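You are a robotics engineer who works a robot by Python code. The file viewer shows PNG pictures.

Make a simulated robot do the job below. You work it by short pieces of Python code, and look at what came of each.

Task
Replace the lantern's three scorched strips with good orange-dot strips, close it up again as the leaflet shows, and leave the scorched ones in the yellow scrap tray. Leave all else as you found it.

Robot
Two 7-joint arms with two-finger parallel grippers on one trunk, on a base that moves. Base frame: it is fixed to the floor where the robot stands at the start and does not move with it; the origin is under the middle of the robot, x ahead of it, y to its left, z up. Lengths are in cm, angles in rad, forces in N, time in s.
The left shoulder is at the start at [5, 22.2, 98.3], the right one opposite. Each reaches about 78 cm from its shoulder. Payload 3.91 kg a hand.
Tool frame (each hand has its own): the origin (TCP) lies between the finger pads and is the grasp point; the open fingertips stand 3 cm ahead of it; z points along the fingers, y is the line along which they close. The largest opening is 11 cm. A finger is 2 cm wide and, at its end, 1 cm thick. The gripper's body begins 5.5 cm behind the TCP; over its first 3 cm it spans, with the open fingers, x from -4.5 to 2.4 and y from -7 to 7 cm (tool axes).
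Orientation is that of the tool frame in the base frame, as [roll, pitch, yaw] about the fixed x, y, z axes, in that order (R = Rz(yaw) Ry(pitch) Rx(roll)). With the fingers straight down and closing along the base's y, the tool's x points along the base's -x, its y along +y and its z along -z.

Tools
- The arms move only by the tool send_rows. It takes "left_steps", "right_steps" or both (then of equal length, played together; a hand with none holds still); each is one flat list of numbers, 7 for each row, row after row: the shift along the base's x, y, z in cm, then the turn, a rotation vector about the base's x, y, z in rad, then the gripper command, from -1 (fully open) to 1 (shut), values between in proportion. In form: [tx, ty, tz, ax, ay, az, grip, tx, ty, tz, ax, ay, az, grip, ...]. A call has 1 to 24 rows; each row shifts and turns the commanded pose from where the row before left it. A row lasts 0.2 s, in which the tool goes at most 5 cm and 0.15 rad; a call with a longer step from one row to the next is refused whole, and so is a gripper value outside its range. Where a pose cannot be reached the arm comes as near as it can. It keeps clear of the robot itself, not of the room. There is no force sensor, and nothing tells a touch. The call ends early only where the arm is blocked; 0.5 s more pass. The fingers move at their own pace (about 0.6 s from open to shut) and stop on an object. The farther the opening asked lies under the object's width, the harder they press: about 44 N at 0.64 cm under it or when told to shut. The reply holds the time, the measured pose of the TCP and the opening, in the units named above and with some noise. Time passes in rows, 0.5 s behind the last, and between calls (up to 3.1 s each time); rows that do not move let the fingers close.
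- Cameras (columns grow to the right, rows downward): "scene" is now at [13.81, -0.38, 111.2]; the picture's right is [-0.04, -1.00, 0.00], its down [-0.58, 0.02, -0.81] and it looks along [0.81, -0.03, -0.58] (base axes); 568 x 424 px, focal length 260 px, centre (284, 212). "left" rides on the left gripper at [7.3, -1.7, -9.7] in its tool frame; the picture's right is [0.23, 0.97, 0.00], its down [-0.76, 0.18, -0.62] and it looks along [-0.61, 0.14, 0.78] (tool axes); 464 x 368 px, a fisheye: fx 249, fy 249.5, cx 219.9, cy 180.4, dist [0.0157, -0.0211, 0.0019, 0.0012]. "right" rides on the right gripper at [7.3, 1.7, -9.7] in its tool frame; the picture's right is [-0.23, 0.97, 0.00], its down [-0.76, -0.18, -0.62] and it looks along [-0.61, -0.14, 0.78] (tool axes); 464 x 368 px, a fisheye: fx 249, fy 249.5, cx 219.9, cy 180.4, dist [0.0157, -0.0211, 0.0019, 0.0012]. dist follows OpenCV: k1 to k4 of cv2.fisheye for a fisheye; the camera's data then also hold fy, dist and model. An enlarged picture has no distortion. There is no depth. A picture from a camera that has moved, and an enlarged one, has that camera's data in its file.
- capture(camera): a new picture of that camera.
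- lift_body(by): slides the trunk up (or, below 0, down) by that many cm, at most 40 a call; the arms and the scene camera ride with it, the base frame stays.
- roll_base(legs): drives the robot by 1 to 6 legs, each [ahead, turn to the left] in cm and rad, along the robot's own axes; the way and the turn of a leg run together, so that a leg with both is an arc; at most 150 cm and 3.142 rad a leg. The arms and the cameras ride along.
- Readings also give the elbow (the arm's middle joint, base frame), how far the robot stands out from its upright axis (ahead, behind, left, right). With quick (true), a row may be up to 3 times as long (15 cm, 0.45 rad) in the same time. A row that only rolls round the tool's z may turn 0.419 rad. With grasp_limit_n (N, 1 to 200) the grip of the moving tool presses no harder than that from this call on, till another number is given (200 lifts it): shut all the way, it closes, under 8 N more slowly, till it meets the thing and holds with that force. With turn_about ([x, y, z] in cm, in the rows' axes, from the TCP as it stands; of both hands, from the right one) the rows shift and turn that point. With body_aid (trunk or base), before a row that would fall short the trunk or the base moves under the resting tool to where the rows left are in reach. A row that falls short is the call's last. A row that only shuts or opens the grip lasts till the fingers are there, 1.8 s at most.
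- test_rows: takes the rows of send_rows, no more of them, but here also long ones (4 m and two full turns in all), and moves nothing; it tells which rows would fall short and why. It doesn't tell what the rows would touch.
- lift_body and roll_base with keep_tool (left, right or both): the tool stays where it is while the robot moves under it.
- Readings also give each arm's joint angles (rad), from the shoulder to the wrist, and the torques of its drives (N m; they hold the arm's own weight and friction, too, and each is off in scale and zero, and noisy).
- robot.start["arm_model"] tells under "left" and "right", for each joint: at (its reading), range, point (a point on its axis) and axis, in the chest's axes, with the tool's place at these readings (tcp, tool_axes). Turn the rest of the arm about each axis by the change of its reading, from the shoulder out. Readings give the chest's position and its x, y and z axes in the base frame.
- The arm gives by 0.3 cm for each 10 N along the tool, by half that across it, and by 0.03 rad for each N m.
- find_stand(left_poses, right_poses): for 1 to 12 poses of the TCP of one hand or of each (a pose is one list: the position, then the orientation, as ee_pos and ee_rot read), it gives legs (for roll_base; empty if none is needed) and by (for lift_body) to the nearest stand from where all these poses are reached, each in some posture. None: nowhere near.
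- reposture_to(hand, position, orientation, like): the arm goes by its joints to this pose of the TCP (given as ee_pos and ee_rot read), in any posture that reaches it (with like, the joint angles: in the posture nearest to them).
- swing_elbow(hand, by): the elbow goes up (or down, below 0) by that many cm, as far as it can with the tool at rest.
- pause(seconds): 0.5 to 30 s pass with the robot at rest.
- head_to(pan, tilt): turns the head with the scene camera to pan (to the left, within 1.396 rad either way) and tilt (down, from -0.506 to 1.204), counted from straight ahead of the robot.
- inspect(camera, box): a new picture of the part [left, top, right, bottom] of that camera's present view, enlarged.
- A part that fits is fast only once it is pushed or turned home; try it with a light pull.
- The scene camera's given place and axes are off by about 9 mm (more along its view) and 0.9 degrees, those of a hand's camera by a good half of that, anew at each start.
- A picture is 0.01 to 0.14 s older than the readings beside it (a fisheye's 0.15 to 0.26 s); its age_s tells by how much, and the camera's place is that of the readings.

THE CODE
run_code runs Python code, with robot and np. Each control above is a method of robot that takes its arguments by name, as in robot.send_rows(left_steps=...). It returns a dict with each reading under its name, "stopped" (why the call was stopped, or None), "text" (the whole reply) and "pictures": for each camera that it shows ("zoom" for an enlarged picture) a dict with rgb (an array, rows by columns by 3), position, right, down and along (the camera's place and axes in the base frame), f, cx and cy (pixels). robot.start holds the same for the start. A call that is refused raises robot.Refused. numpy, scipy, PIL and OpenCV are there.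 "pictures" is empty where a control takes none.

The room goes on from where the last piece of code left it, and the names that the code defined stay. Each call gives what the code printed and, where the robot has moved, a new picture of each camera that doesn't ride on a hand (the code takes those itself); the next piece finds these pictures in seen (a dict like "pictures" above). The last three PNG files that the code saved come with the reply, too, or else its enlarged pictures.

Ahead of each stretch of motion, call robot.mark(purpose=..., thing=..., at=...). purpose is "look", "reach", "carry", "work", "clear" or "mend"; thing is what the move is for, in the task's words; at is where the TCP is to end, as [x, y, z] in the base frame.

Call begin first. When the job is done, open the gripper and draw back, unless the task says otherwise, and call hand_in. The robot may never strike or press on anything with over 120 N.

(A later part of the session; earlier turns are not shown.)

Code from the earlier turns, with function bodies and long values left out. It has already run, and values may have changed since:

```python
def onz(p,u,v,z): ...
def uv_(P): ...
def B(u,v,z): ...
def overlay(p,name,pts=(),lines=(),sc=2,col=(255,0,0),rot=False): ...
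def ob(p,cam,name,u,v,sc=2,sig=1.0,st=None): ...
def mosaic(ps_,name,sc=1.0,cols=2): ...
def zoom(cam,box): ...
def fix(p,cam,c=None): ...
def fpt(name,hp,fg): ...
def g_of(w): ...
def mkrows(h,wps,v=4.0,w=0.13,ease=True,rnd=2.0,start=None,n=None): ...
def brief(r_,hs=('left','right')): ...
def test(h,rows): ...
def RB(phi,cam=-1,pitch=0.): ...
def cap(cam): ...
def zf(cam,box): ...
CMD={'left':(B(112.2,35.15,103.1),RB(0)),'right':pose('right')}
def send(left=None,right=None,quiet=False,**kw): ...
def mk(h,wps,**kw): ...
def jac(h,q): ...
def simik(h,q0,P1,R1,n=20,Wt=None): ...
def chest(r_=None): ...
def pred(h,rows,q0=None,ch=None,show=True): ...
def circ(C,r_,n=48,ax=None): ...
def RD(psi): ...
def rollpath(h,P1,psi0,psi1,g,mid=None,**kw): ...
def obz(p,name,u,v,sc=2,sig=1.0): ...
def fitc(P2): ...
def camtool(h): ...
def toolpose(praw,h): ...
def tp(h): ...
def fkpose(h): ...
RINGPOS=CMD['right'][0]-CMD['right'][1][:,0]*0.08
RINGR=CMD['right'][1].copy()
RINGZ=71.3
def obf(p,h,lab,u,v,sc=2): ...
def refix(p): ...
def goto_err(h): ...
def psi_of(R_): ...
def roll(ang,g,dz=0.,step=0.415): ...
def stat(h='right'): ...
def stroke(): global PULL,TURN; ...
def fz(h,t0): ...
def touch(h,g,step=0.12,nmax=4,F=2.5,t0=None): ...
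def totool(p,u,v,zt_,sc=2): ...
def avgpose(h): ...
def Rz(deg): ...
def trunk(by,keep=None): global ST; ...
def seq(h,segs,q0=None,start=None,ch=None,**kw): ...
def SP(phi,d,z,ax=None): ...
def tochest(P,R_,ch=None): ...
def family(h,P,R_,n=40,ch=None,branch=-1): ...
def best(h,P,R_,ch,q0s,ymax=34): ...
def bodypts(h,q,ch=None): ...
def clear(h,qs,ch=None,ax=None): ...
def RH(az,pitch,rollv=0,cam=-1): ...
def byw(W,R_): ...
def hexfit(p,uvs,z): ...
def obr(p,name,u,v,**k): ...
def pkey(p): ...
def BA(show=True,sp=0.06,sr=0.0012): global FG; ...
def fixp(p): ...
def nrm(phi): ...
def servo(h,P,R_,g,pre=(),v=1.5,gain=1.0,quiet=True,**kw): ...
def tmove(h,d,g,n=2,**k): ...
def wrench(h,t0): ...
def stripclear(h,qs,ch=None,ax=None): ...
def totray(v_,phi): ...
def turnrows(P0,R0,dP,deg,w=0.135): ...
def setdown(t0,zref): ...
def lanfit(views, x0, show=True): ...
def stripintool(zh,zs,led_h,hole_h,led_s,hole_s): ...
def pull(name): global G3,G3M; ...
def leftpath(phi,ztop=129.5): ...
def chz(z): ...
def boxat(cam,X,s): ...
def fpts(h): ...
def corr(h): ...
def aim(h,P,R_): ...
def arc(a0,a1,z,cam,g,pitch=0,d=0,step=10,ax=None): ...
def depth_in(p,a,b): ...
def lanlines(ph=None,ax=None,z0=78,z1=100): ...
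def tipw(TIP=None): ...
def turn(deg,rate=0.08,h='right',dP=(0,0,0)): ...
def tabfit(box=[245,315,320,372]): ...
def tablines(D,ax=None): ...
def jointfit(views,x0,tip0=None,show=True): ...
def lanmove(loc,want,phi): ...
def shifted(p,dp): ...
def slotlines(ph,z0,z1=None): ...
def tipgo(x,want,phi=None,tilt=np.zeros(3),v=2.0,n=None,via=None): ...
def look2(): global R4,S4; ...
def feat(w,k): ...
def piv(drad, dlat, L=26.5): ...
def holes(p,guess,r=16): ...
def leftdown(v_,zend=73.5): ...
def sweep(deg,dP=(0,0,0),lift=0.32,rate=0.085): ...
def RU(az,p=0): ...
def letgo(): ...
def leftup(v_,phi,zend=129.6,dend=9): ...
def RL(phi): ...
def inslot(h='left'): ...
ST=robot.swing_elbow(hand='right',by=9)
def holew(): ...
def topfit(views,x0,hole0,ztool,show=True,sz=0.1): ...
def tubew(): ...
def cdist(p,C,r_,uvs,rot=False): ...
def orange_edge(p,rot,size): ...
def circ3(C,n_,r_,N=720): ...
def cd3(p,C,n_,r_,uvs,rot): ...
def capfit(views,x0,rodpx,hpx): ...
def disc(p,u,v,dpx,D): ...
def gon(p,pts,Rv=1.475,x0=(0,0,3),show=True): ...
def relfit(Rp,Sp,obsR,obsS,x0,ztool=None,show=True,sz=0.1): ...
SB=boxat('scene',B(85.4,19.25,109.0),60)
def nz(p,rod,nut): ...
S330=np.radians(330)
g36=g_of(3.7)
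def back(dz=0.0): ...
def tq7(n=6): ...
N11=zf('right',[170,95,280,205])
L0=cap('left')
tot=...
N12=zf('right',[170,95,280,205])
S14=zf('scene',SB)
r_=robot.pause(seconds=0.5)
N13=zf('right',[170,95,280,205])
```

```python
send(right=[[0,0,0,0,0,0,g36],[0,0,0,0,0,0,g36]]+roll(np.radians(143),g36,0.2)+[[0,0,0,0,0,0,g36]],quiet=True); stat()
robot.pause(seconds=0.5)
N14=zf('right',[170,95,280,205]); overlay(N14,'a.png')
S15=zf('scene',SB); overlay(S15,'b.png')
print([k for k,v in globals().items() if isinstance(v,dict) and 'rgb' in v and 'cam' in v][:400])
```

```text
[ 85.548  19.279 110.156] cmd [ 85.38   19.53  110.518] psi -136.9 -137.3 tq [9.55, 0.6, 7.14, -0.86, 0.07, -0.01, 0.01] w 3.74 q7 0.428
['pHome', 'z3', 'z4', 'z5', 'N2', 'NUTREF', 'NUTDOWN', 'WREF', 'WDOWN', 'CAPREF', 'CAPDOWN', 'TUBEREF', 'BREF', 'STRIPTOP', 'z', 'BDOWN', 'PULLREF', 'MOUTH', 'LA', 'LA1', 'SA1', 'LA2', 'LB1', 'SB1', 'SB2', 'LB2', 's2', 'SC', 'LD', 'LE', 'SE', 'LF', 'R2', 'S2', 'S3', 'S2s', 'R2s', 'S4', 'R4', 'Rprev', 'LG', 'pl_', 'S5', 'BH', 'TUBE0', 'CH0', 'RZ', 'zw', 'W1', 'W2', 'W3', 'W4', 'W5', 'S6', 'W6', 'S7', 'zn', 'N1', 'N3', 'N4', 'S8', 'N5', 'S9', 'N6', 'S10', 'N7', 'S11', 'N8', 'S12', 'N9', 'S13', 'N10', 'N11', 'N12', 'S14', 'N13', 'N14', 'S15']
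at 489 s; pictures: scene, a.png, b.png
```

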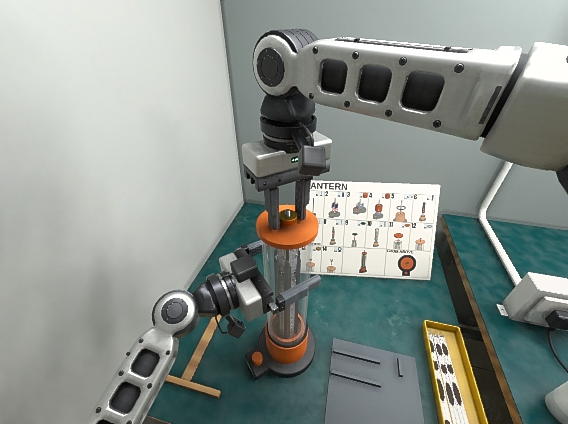

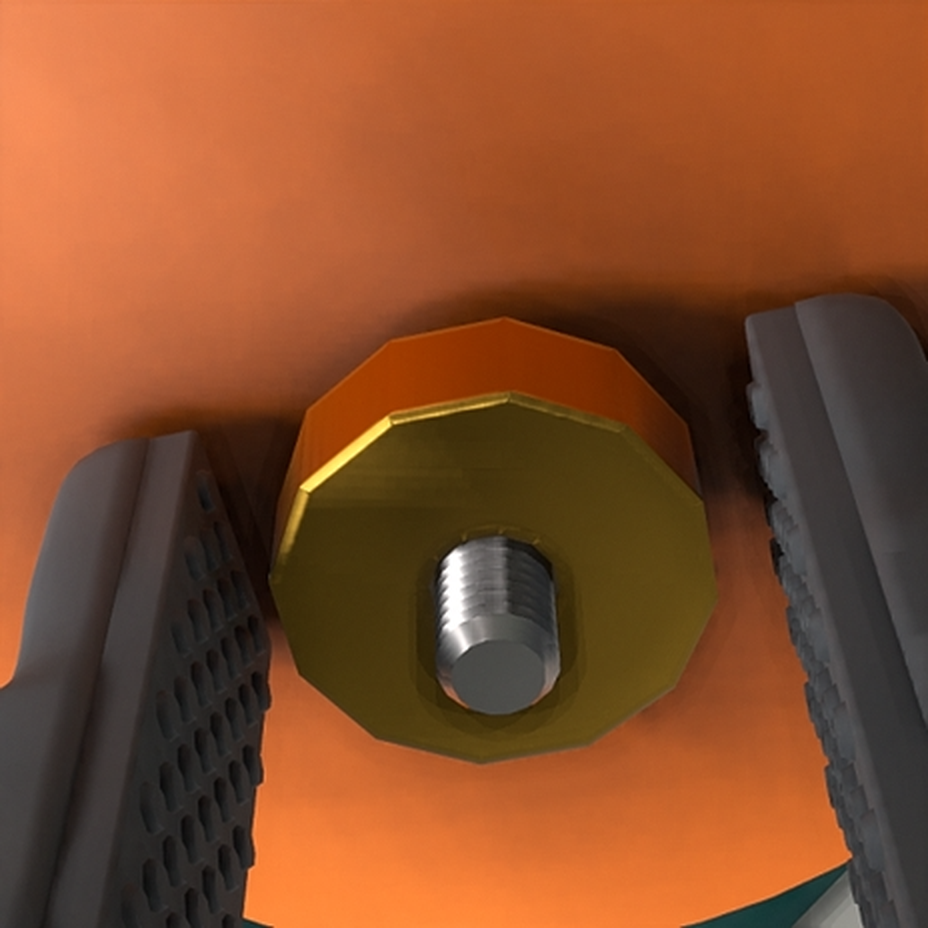

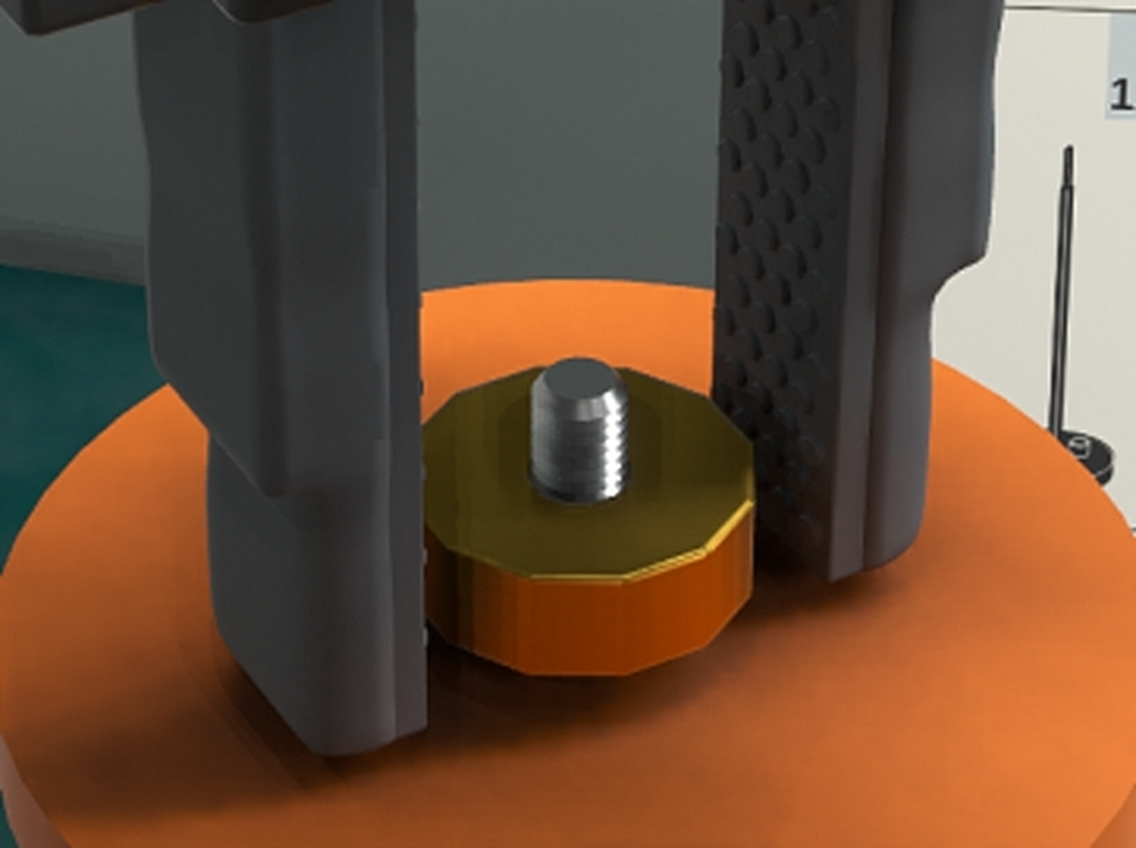

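```python
print(nz(S15,(579,379),(579,470)))
send(right=[[0,0,0,0,0,0,1]]+roll(-0.4,1,0),quiet=True); stat(); tot=0.4
while tot<2.2:
    P_,R_=tp('right'); lag=(psi_of(R_)-psi_of(CMD['right'][1])+180)%360-180
    if ST['right_joint torques'][6]>0.14 or lag>1.3: break
    send(right=roll(-0.3,1,0),quiet=True); tot+=0.3; stat()
print(tot)
r_=robot.pause(seconds=0.5); print(r_['right_joint torques'])
N15=zf('right',[170,95,280,205]); overlay(N15,'a.png')
S16=zf('scene',boxat('scene',B(84,20,72),110)); overlay(S16,'b.png')
```

```text
0.935
[ 85.568  19.209 110.328] cmd [ 85.38   19.53  110.518] psi -159.8 -160.2 tq [9.34, 1.55, 7.47, -0.3, 0.16, 0.11, 0.2] w 2.74 q7 0.826
0.4
[9.15, 1.18, 7.21, -1.06, 0.09, 0.07, 0.08]
at 491 s; pictures: scene, a.png, b.png
```

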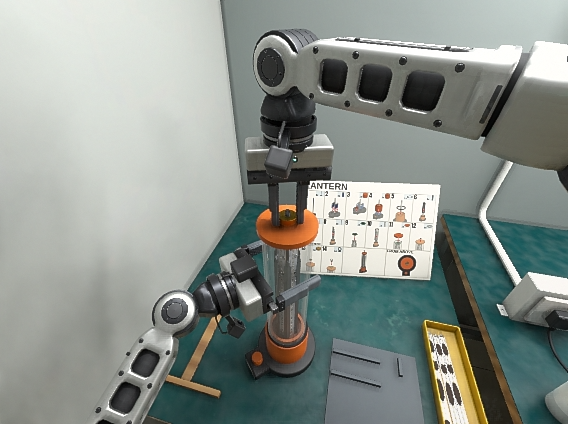

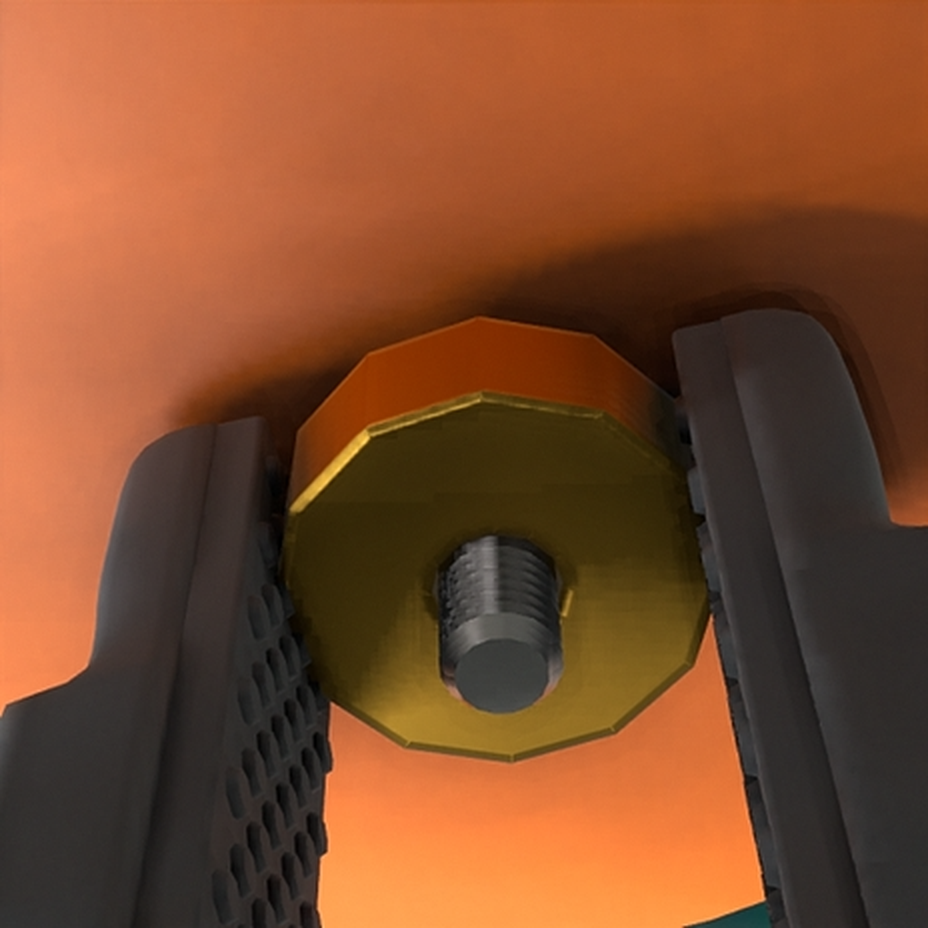

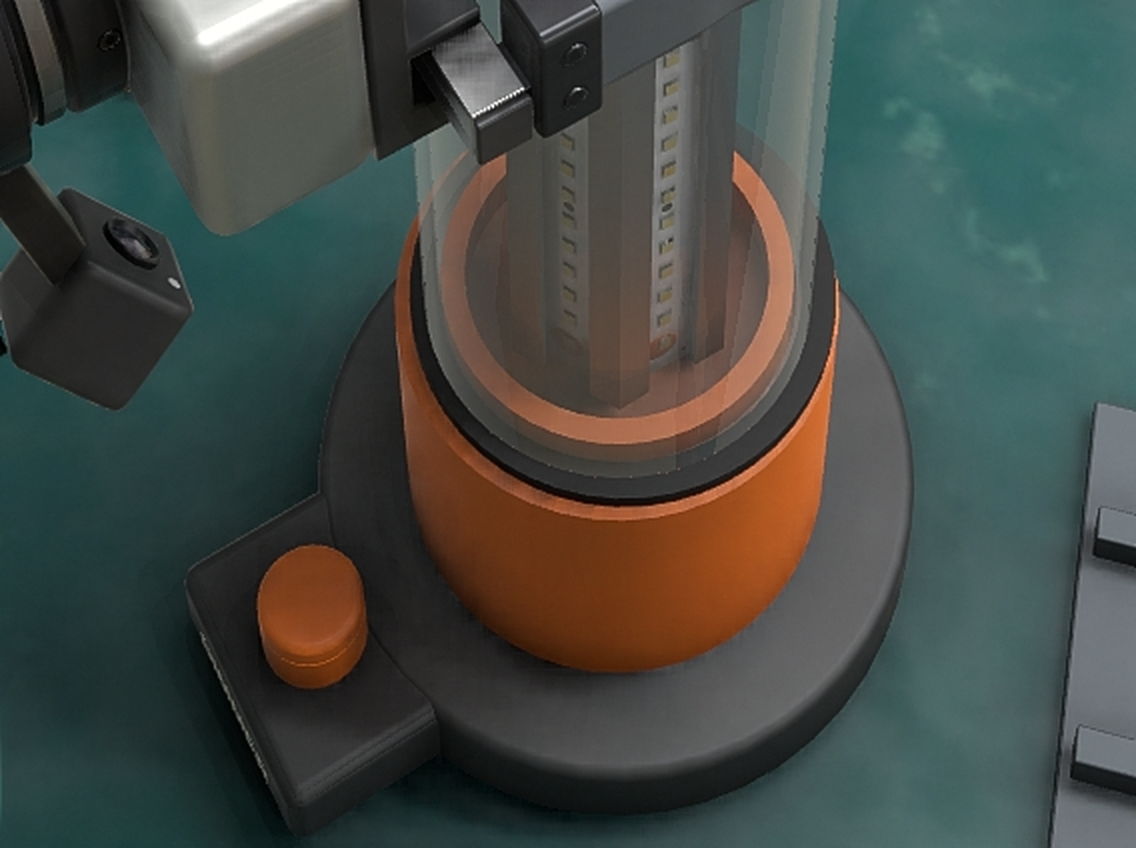

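```python
send(right=[[0,0,0,0,0,0,1],[0,0,0,0,0,-0.1,1],[0,0,0,0,0,-0.1,1]],quiet=True,grasp_limit_n=44); stat()
r_=robot.pause(seconds=0.5); print(r_['right_joint torques'])
N16=zf('right',[170,95,280,205]); overlay(N16,'a.png')
S17=zf('scene',boxat('scene',B(84,20,72),110)); overlay(S17,'b.png')
```

```text
[ 85.518  19.22  110.392] cmd [ 85.38   19.53  110.518] psi -170.9 -171.7 tq [9.41, 1.71, 7.33, -0.68, 0.12, 0.11, 0.3] w 2.69 q7 1.016
[8.75, 1.76, 7.33, -1.16, 0.1, 0.08, 0.19]
at 492 s; pictures: scene, a.png, b.png
```

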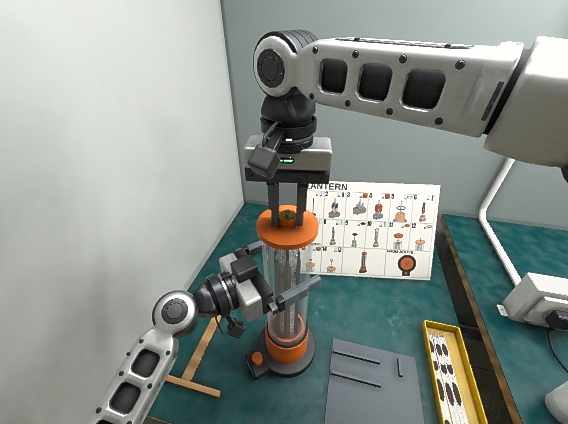

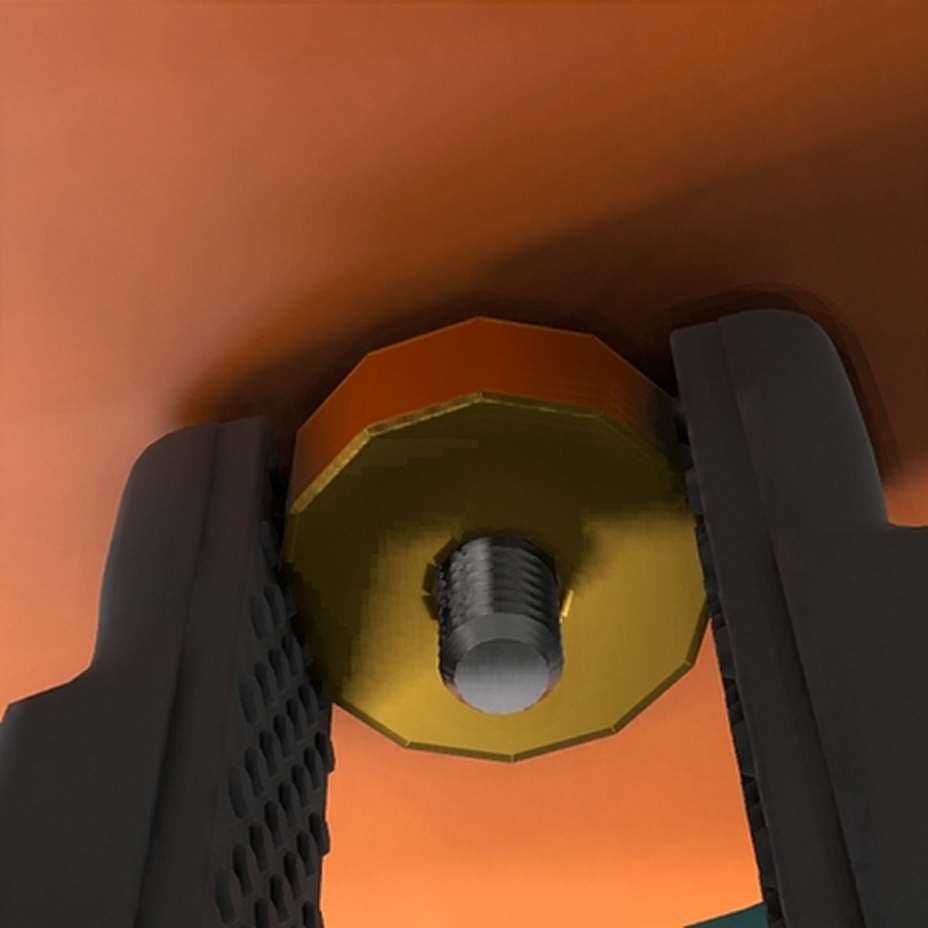

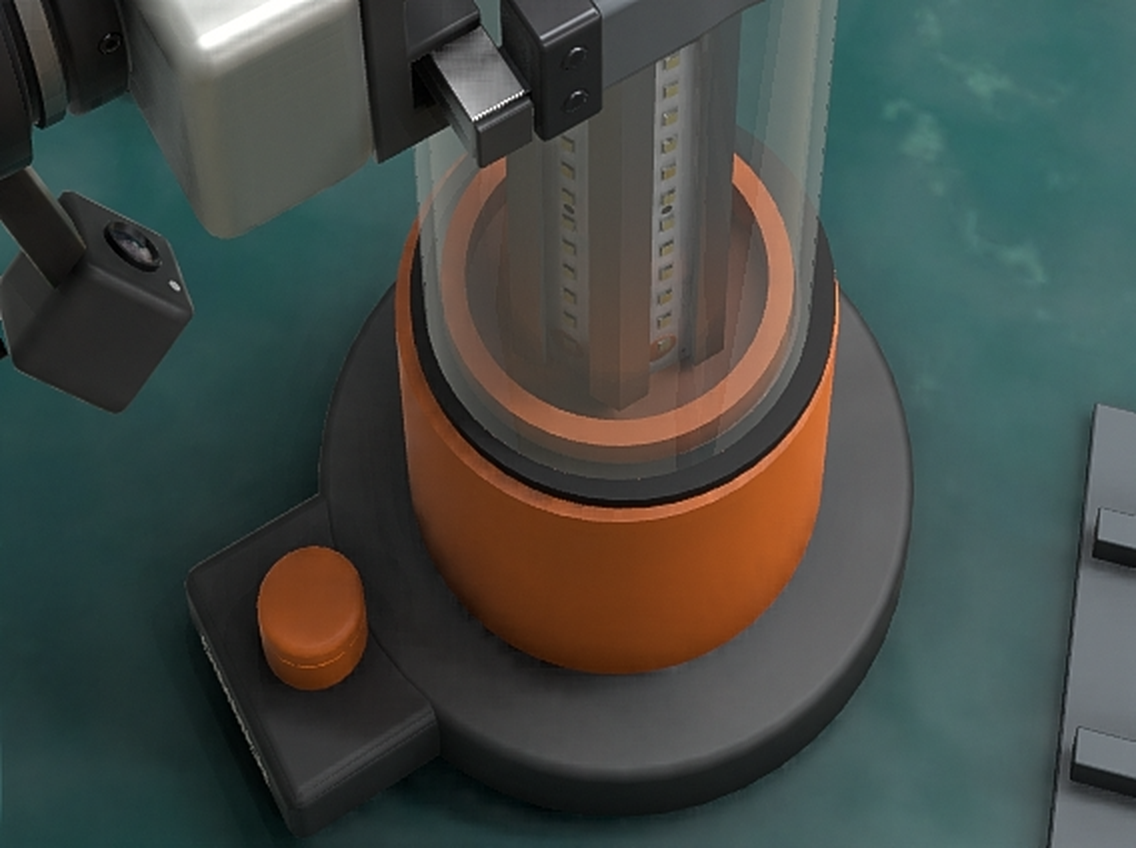

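```python
za=zf('scene',[296,230,380,283]); overlay(za,'a.png')
zb=zf('scene',[360,225,444,283]); overlay(zb,'b.png')
zc=zf('scene',[300,178,444,283]); overlay(zc,'c.png')
```

```text
at 492 s; pictures: a.png, b.png, c.png
```

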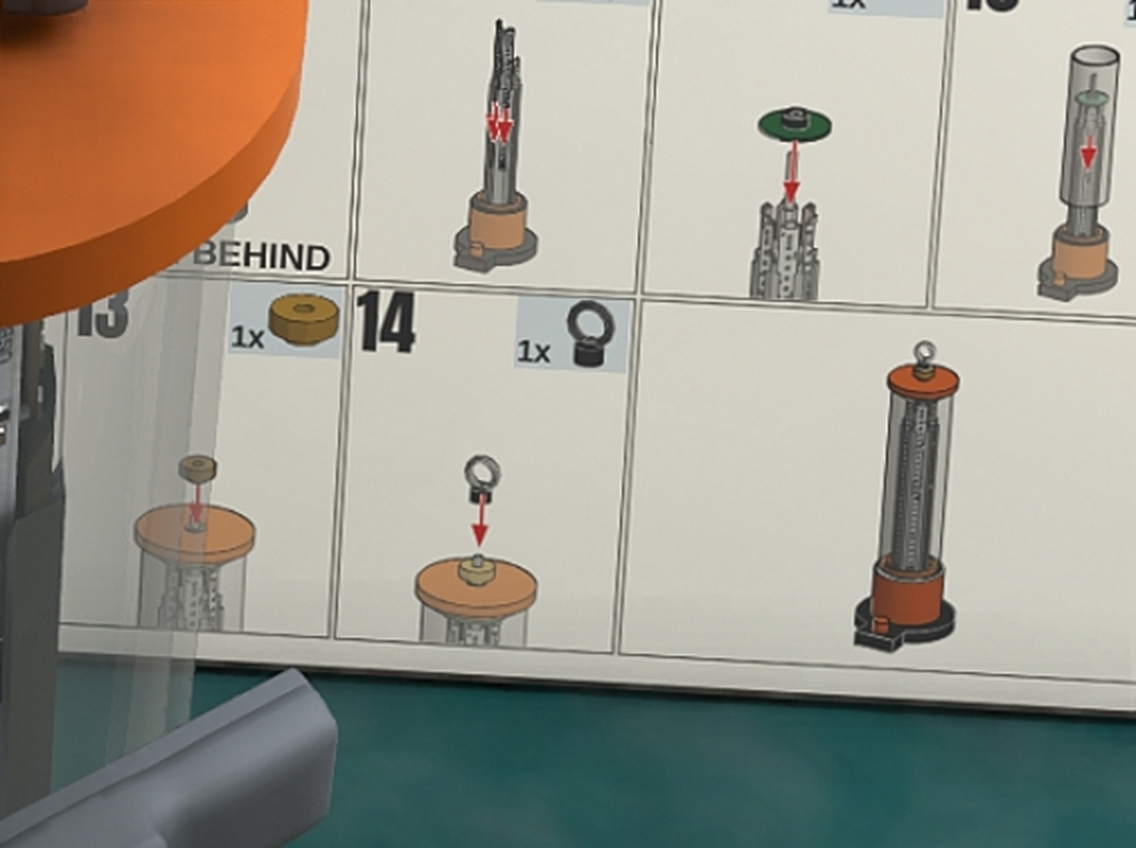

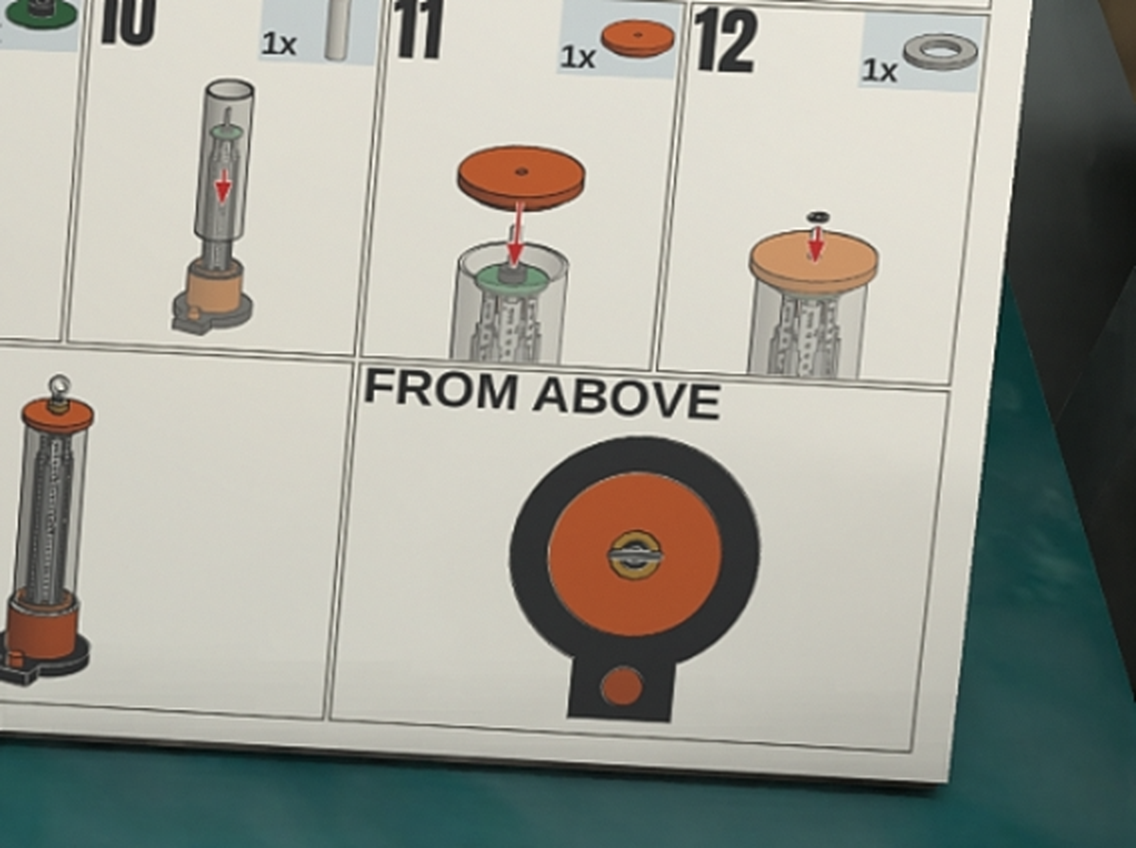

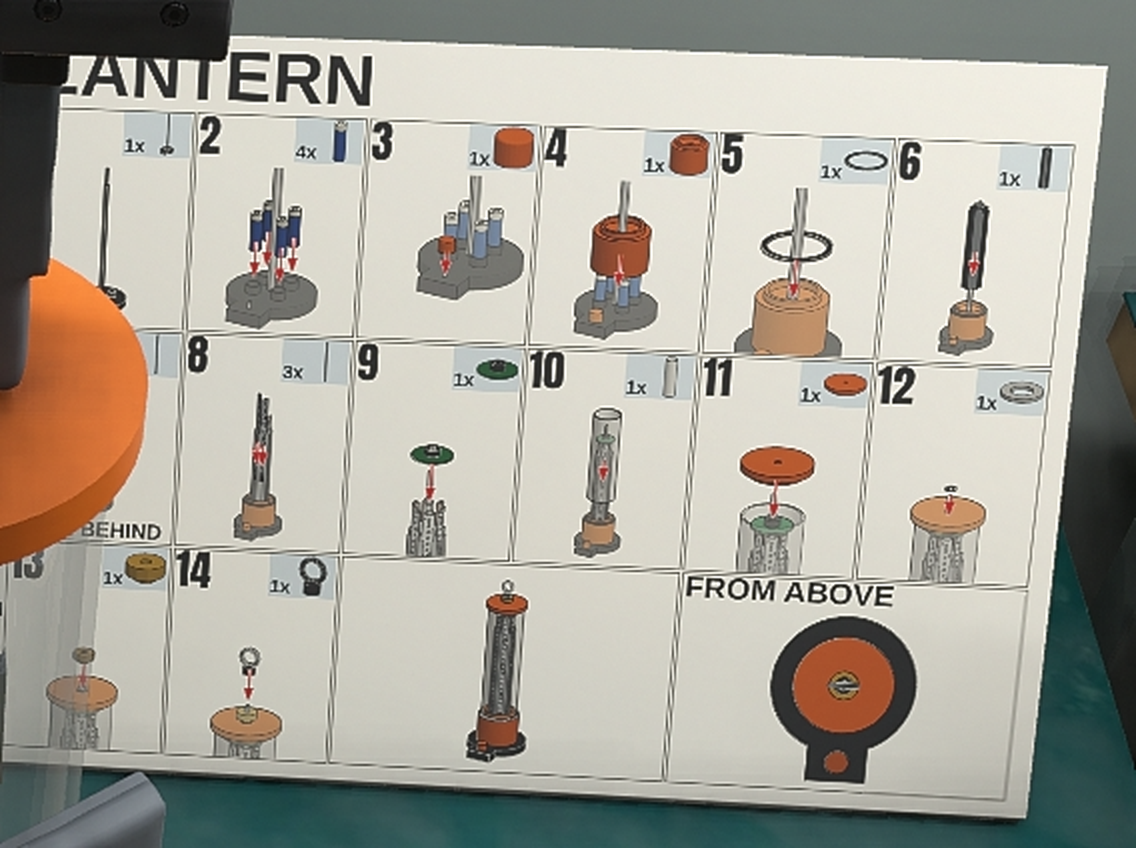

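```python
send(right=[[0,0,0,0,0,-0.06,1],[0,0,0,0,0,-0.06,1]],quiet=True); stat()
r_=robot.pause(seconds=0.5); print(r_['right_joint torques'])
N17=zf('right',[170,95,280,205]); overlay(N17,'a.png')
S18=zf('scene',boxat('scene',B(84,20,72),110)); overlay(S18,'b.png')
```

```text
[ 85.463  19.172 110.27 ] cmd [ 85.38   19.53  110.518] psi -177.4 -178.5 tq [9.23, 1.52, 6.79, -1.32, 0.15, 0.12, 0.38] w 2.68 q7 1.133
[9.31, 1.62, 7.04, -1.43, 0.07, 0.04, 0.31]
at 493 s; pictures: scene, a.png, b.png
```

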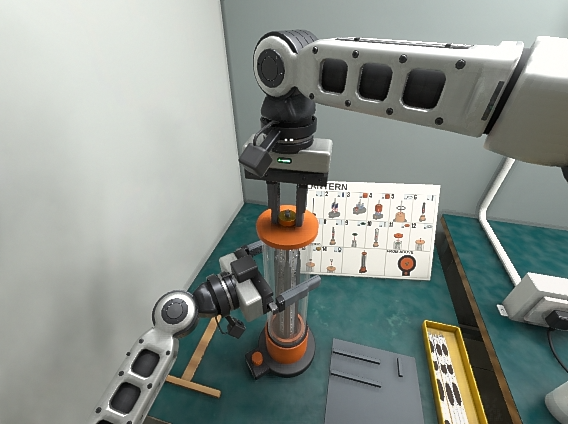

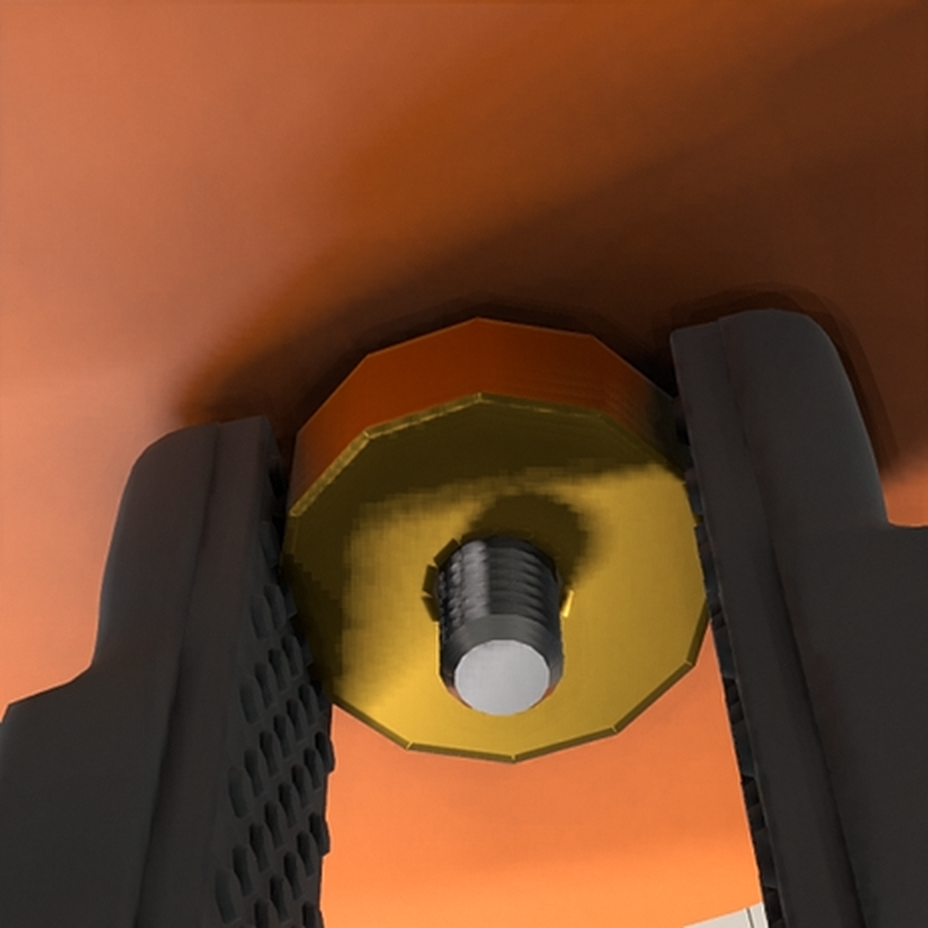

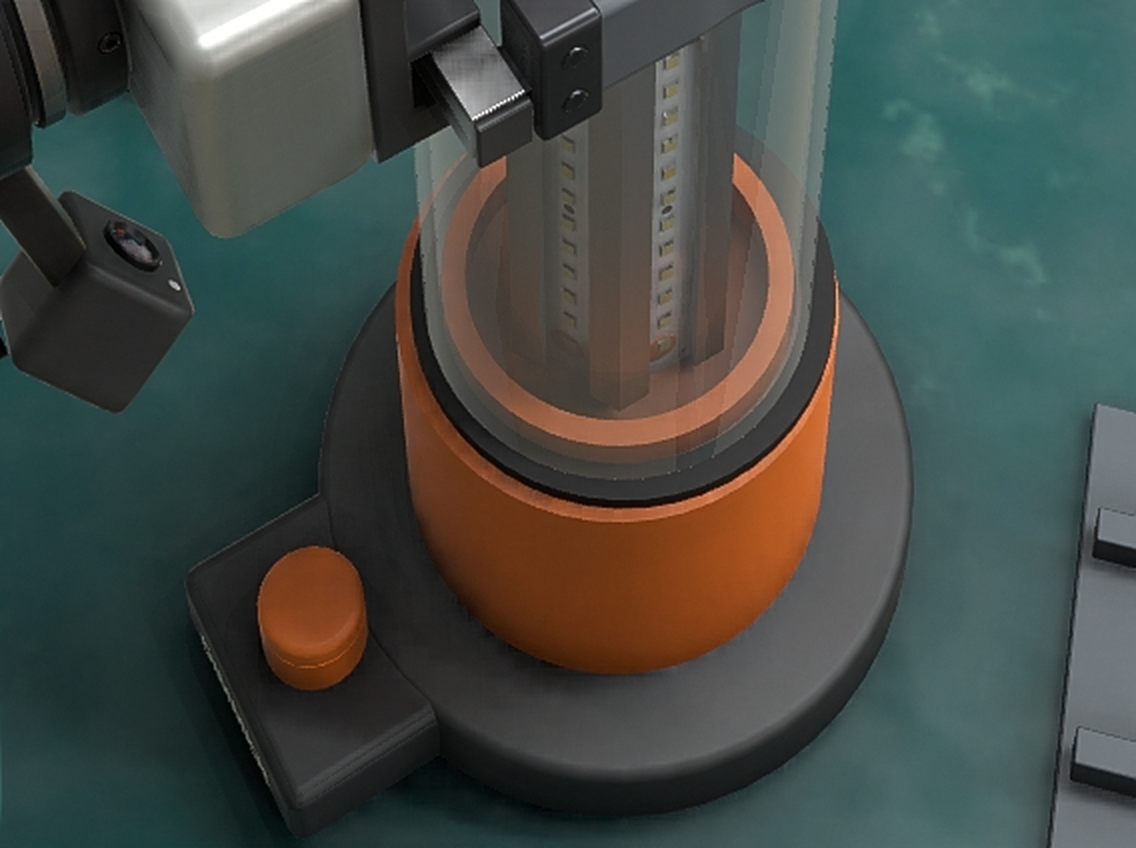

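```python
send(right=[[0,0,0,0,0,-0.08,1],[0,0,0,0,0,-0.08,1]],quiet=True); stat()
if ST['right_joint torques'][6]<0.52:
    send(right=[[0,0,0,0,0,-0.06,1],[0,0,0,0,0,-0.06,1]],quiet=True); stat()
r_=robot.pause(seconds=0.5); print(r_['right_joint torques'])
N18=zf('right',[170,95,280,205]); overlay(N18,'a.png')
S19=zf('scene',boxat('scene',B(84,20,72),110)); overlay(S19,'b.png')
```

```text
[ 85.488  19.176 110.227] cmd [ 85.38   19.53  110.518] psi 173.5 172.3 tq [9.3, 1.68, 6.6, -0.74, 0.14, 0.16, 0.64] w 2.69 q7 1.292
[9.41, 1.16, 6.88, -1.47, 0.09, -0.09, 0.42]
at 495 s; pictures: scene, a.png, b.png
```

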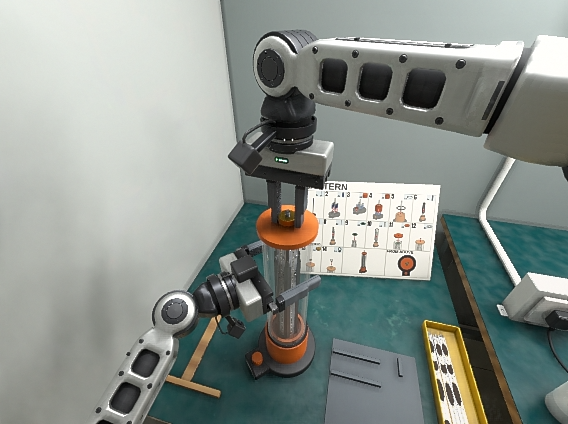

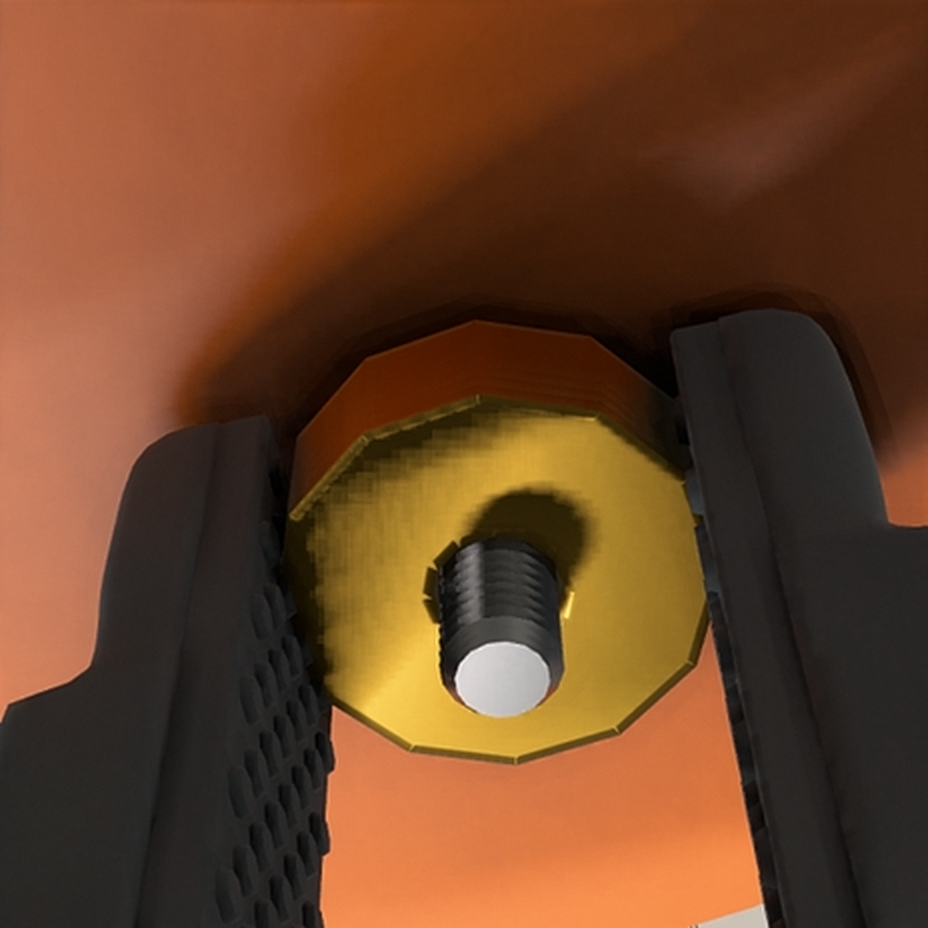

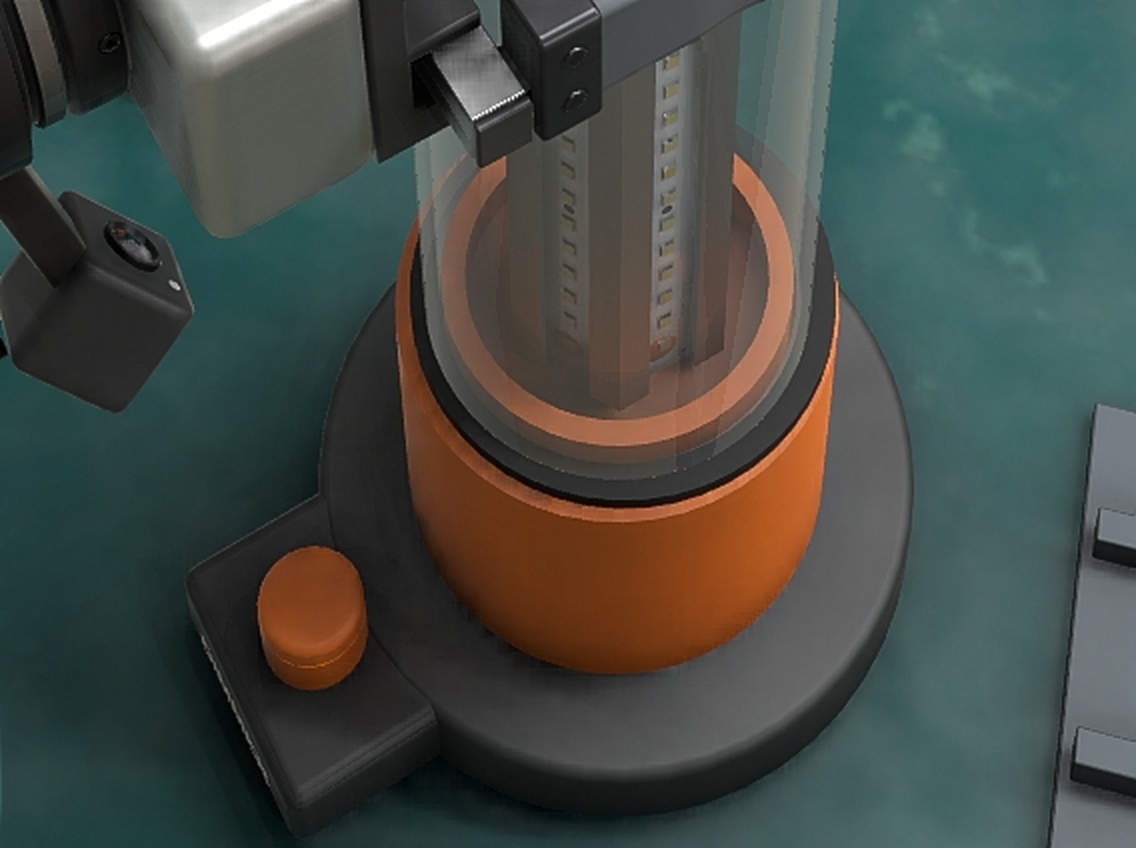

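```python
t0=np.array(r_['right_joint torques'])
send(right=[[0,0,0.3,0,0,0,1]],quiet=True); stat(); print('pull',fz('right',t0))
robot.mark(purpose='clear',thing='brass nut',at=list(map(float,B(85.38,19.5,114.5))))
send(right=[[0,0,0,0,0,0,g36]],quiet=True)
robot.pause(seconds=0.5); stat()
N19=zf('right',[170,95,280,205]); overlay(N19,'a.png')
S20=zf('scene',SB); overlay(S20,'b.png')
zr=zf('right',boxat('right',B(69.8,-9.46,69),44)); overlay(zr,'c.png',pts=[B(69.8,-9.46,66.7),B(69.8,-9.46,70)])
print(uv_(RINGPOS),psi_of(RINGR),RINGZ if not isinstance(RINGZ,dict) else RINGZ.keys())
```

```text
[ 85.622  19.197 110.308] cmd [ 85.38   19.53  110.818] psi 173.1 172.3 tq [10.75, 2.78, 9.48, -1.64, 0.01, 0.01, 0.37] w 2.69 q7 1.299
pull -5.3122378000637385
[ 85.529  19.18  110.568] cmd [ 85.38   19.53  110.818] psi 172.7 172.3 tq [8.74, 1.08, 6.69, -1.49, 0.15, -0.04, -0.01] w 3.67 q7 1.304
[69.798 -9.462 71.12 ] 73.64788975654112 71.3
at 496 s; pictures: scene, a.png, b.png, c.png
```

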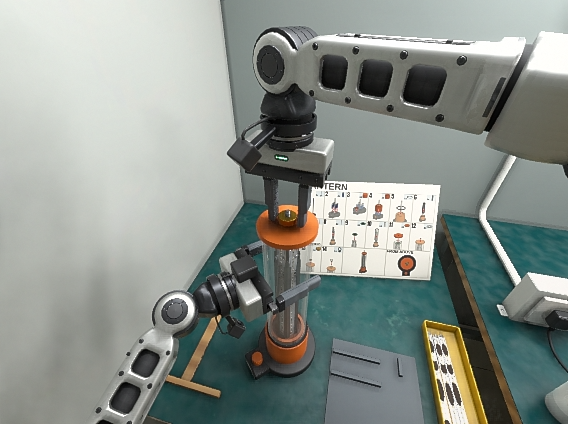

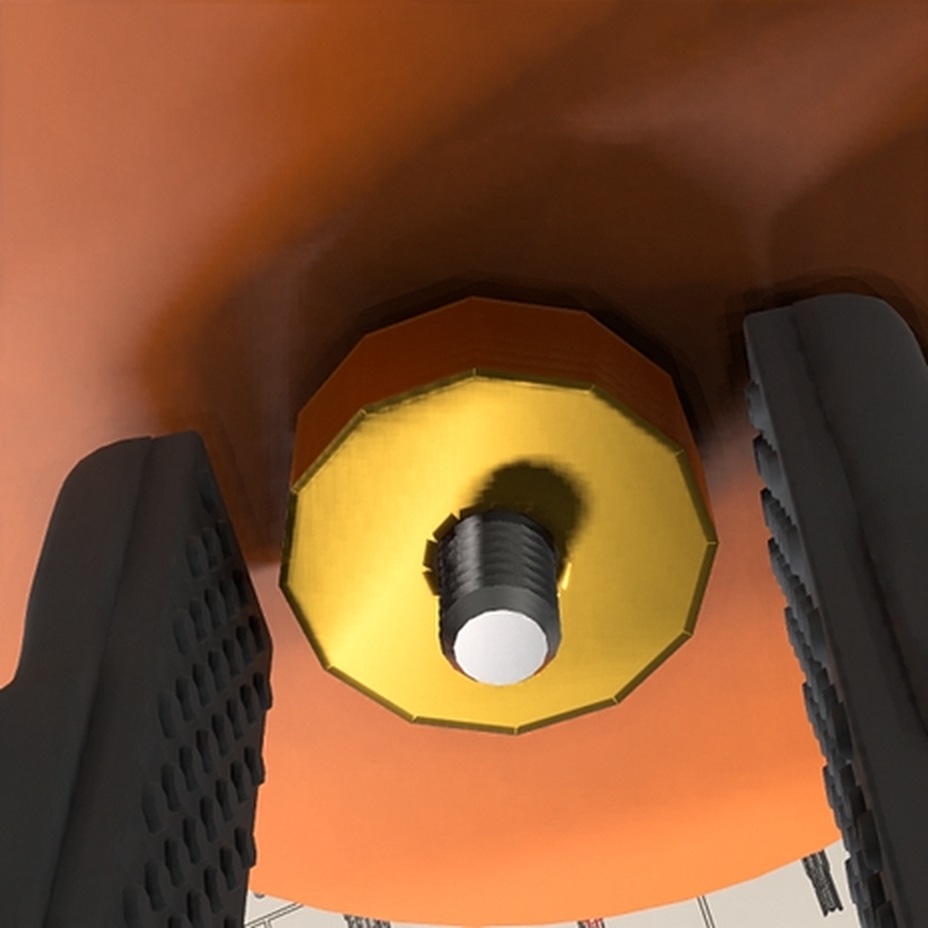

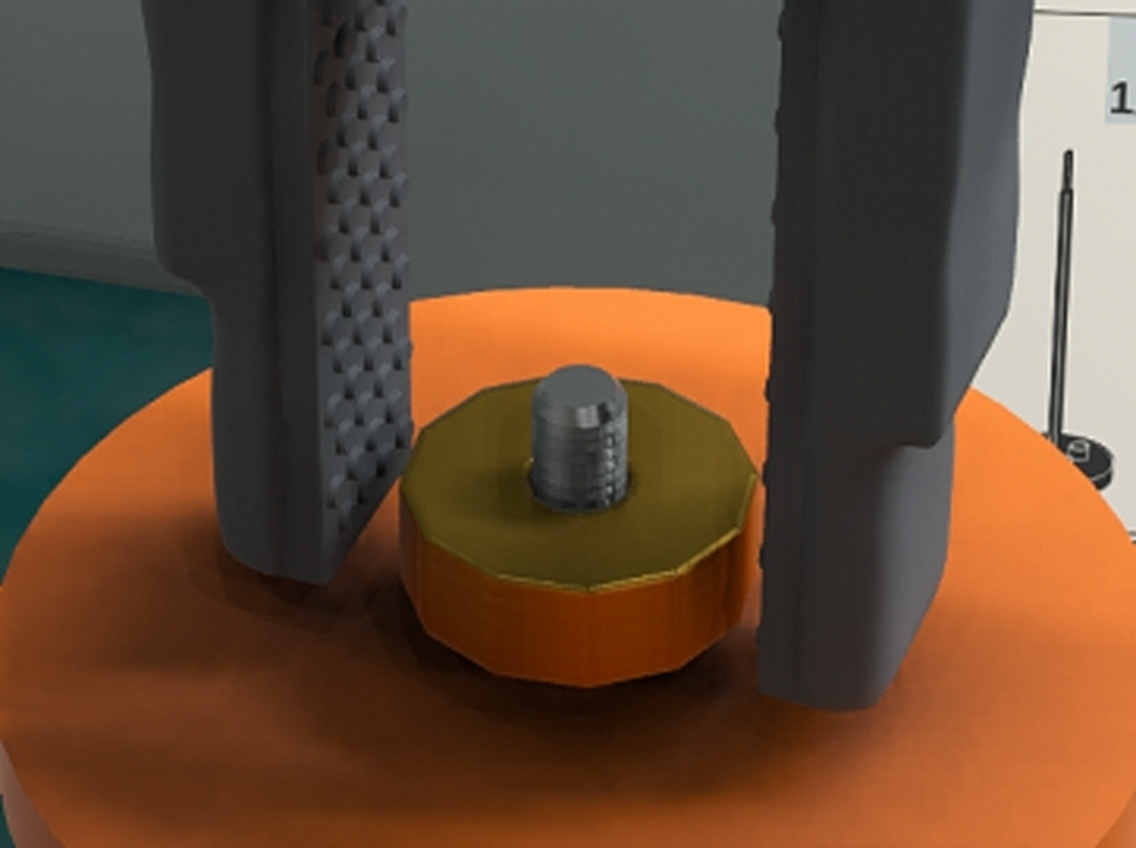

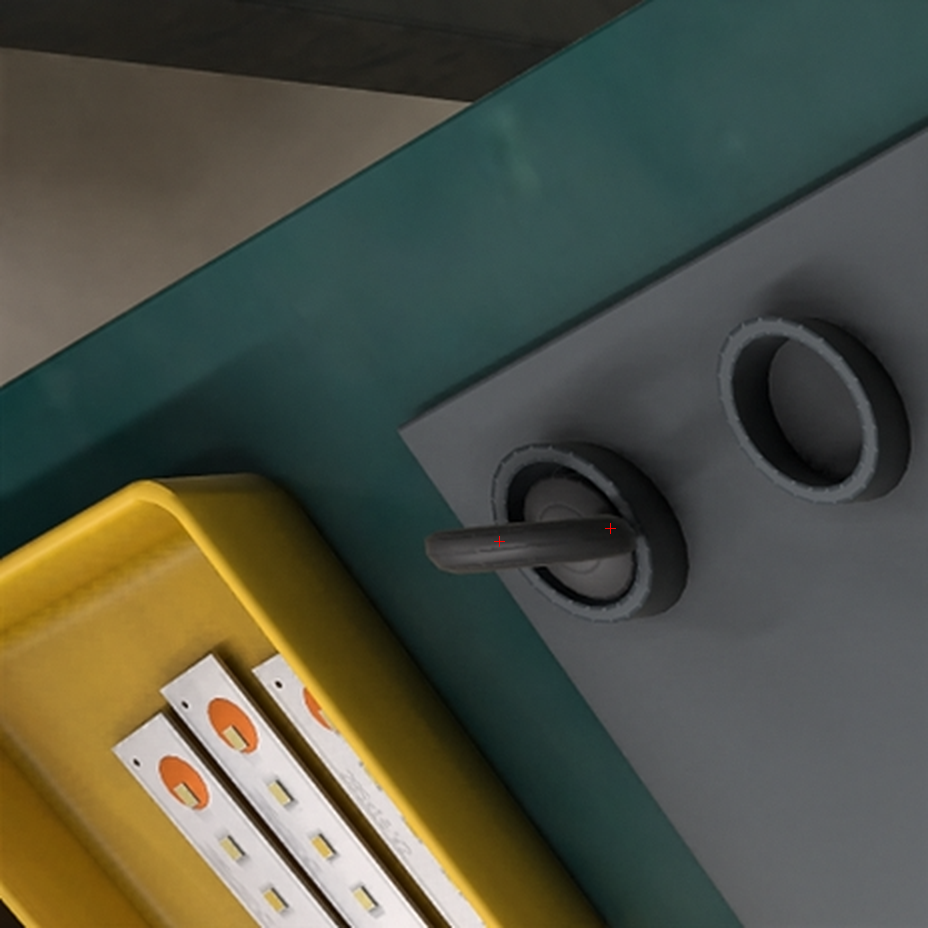

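```python
pts=[onz(S19,u/2,v/2,68.4) for u,v in [(186,582),(295,803),(320,492),(434,712)]]
for p_ in pts: print(uv_(p_))
e=uv_(pts[1]-pts[0]); print('face dir',np.degrees(np.arctan2(e[1],e[0])))
e=uv_(pts[2]-pts[0]); print('side dir',np.degrees(np.arctan2(e[1],e[0]))); e=uv_(pts[3]-pts[1]); print('side dir',np.degrees(np.arctan2(e[1],e[0])))
g2=g_of(2.0)
rows=mk('right',[(B(85.38,19.5,114.2),None,g36),(B(82.5,9,114.4),RD(190),g_of(3)),(B(76,-2,103),RD(220),g2),(B(69.8,-9.2,84),RD(254),g2),(B(69.8,-9.2,75.3),None,g2)])
print(len(rows),test('right',rows)); o=pred('right',rows)
print(uv_(onz(zr,568/2,532/2,67.7)))
```

```text
[80.138 28.26  68.4  ]
[76.34  24.284 68.4  ]
[82.848 25.889 68.4  ]
[78.838 21.857 68.4  ]
face dir -133.6843029561043
side dir -41.185666131343005
side dir -44.18530017073998
17 every row is in reach
right rows 17: q end [ 1.18  0.75 -2.11  1.91  0.94 -0.97  0.14] margin 0.24 (j2) maxdq 0.19 elbow v -34.6..-6.4 z>=111.1 end [ 65.4 -32.2 111.1] wrist v<=19.2 err 0.00
[69.733 -9.625 67.7  ]
at 496 s; pictures: scene
```

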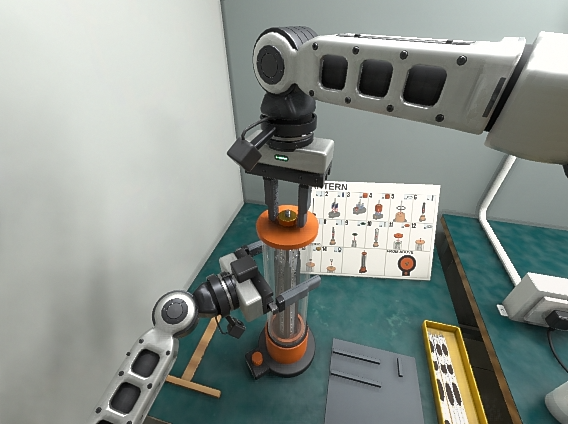

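```python
robot.mark(purpose='reach',thing='ring nut',at=list(map(float,B(69.8,-9.46,71.3))))
send(right=rows)
robot.pause(seconds=0.5); stat()
G1=zf('right',[165,75,285,195]); overlay(G1,'a.png',pts=[B(69.8,-9.46,67.7),B(69.8,-9.46,71)])
```

```text
t 499.9 stopped None
 right uvz [70.012 -9.325 74.74 ] z-axis [-0.005  0.002 -1.   ] x-axis [-0.265 -0.964 -0.001] w 2.04 q [ 1.18  0.74 -2.11  1.9   0.94 -0.96  0.14] tq [ 6.1   0.6   5.29  2.86  0.05  0.11 -0.17] elbow [ 65.5 -31.9 111. ]
  meas-cmd right [ 0.212 -0.125 -0.56 ] [ 2.475  5.114 11.052]
[70.017 -9.385 74.984] cmd [69.8 -9.2 75.3] psi -105.6 -106.0 tq [6.1, 0.6, 5.29, 2.86, 0.05, 0.11, -0.17] w 2.04 q7 0.141
at 500 s; pictures: scene, a.png
```

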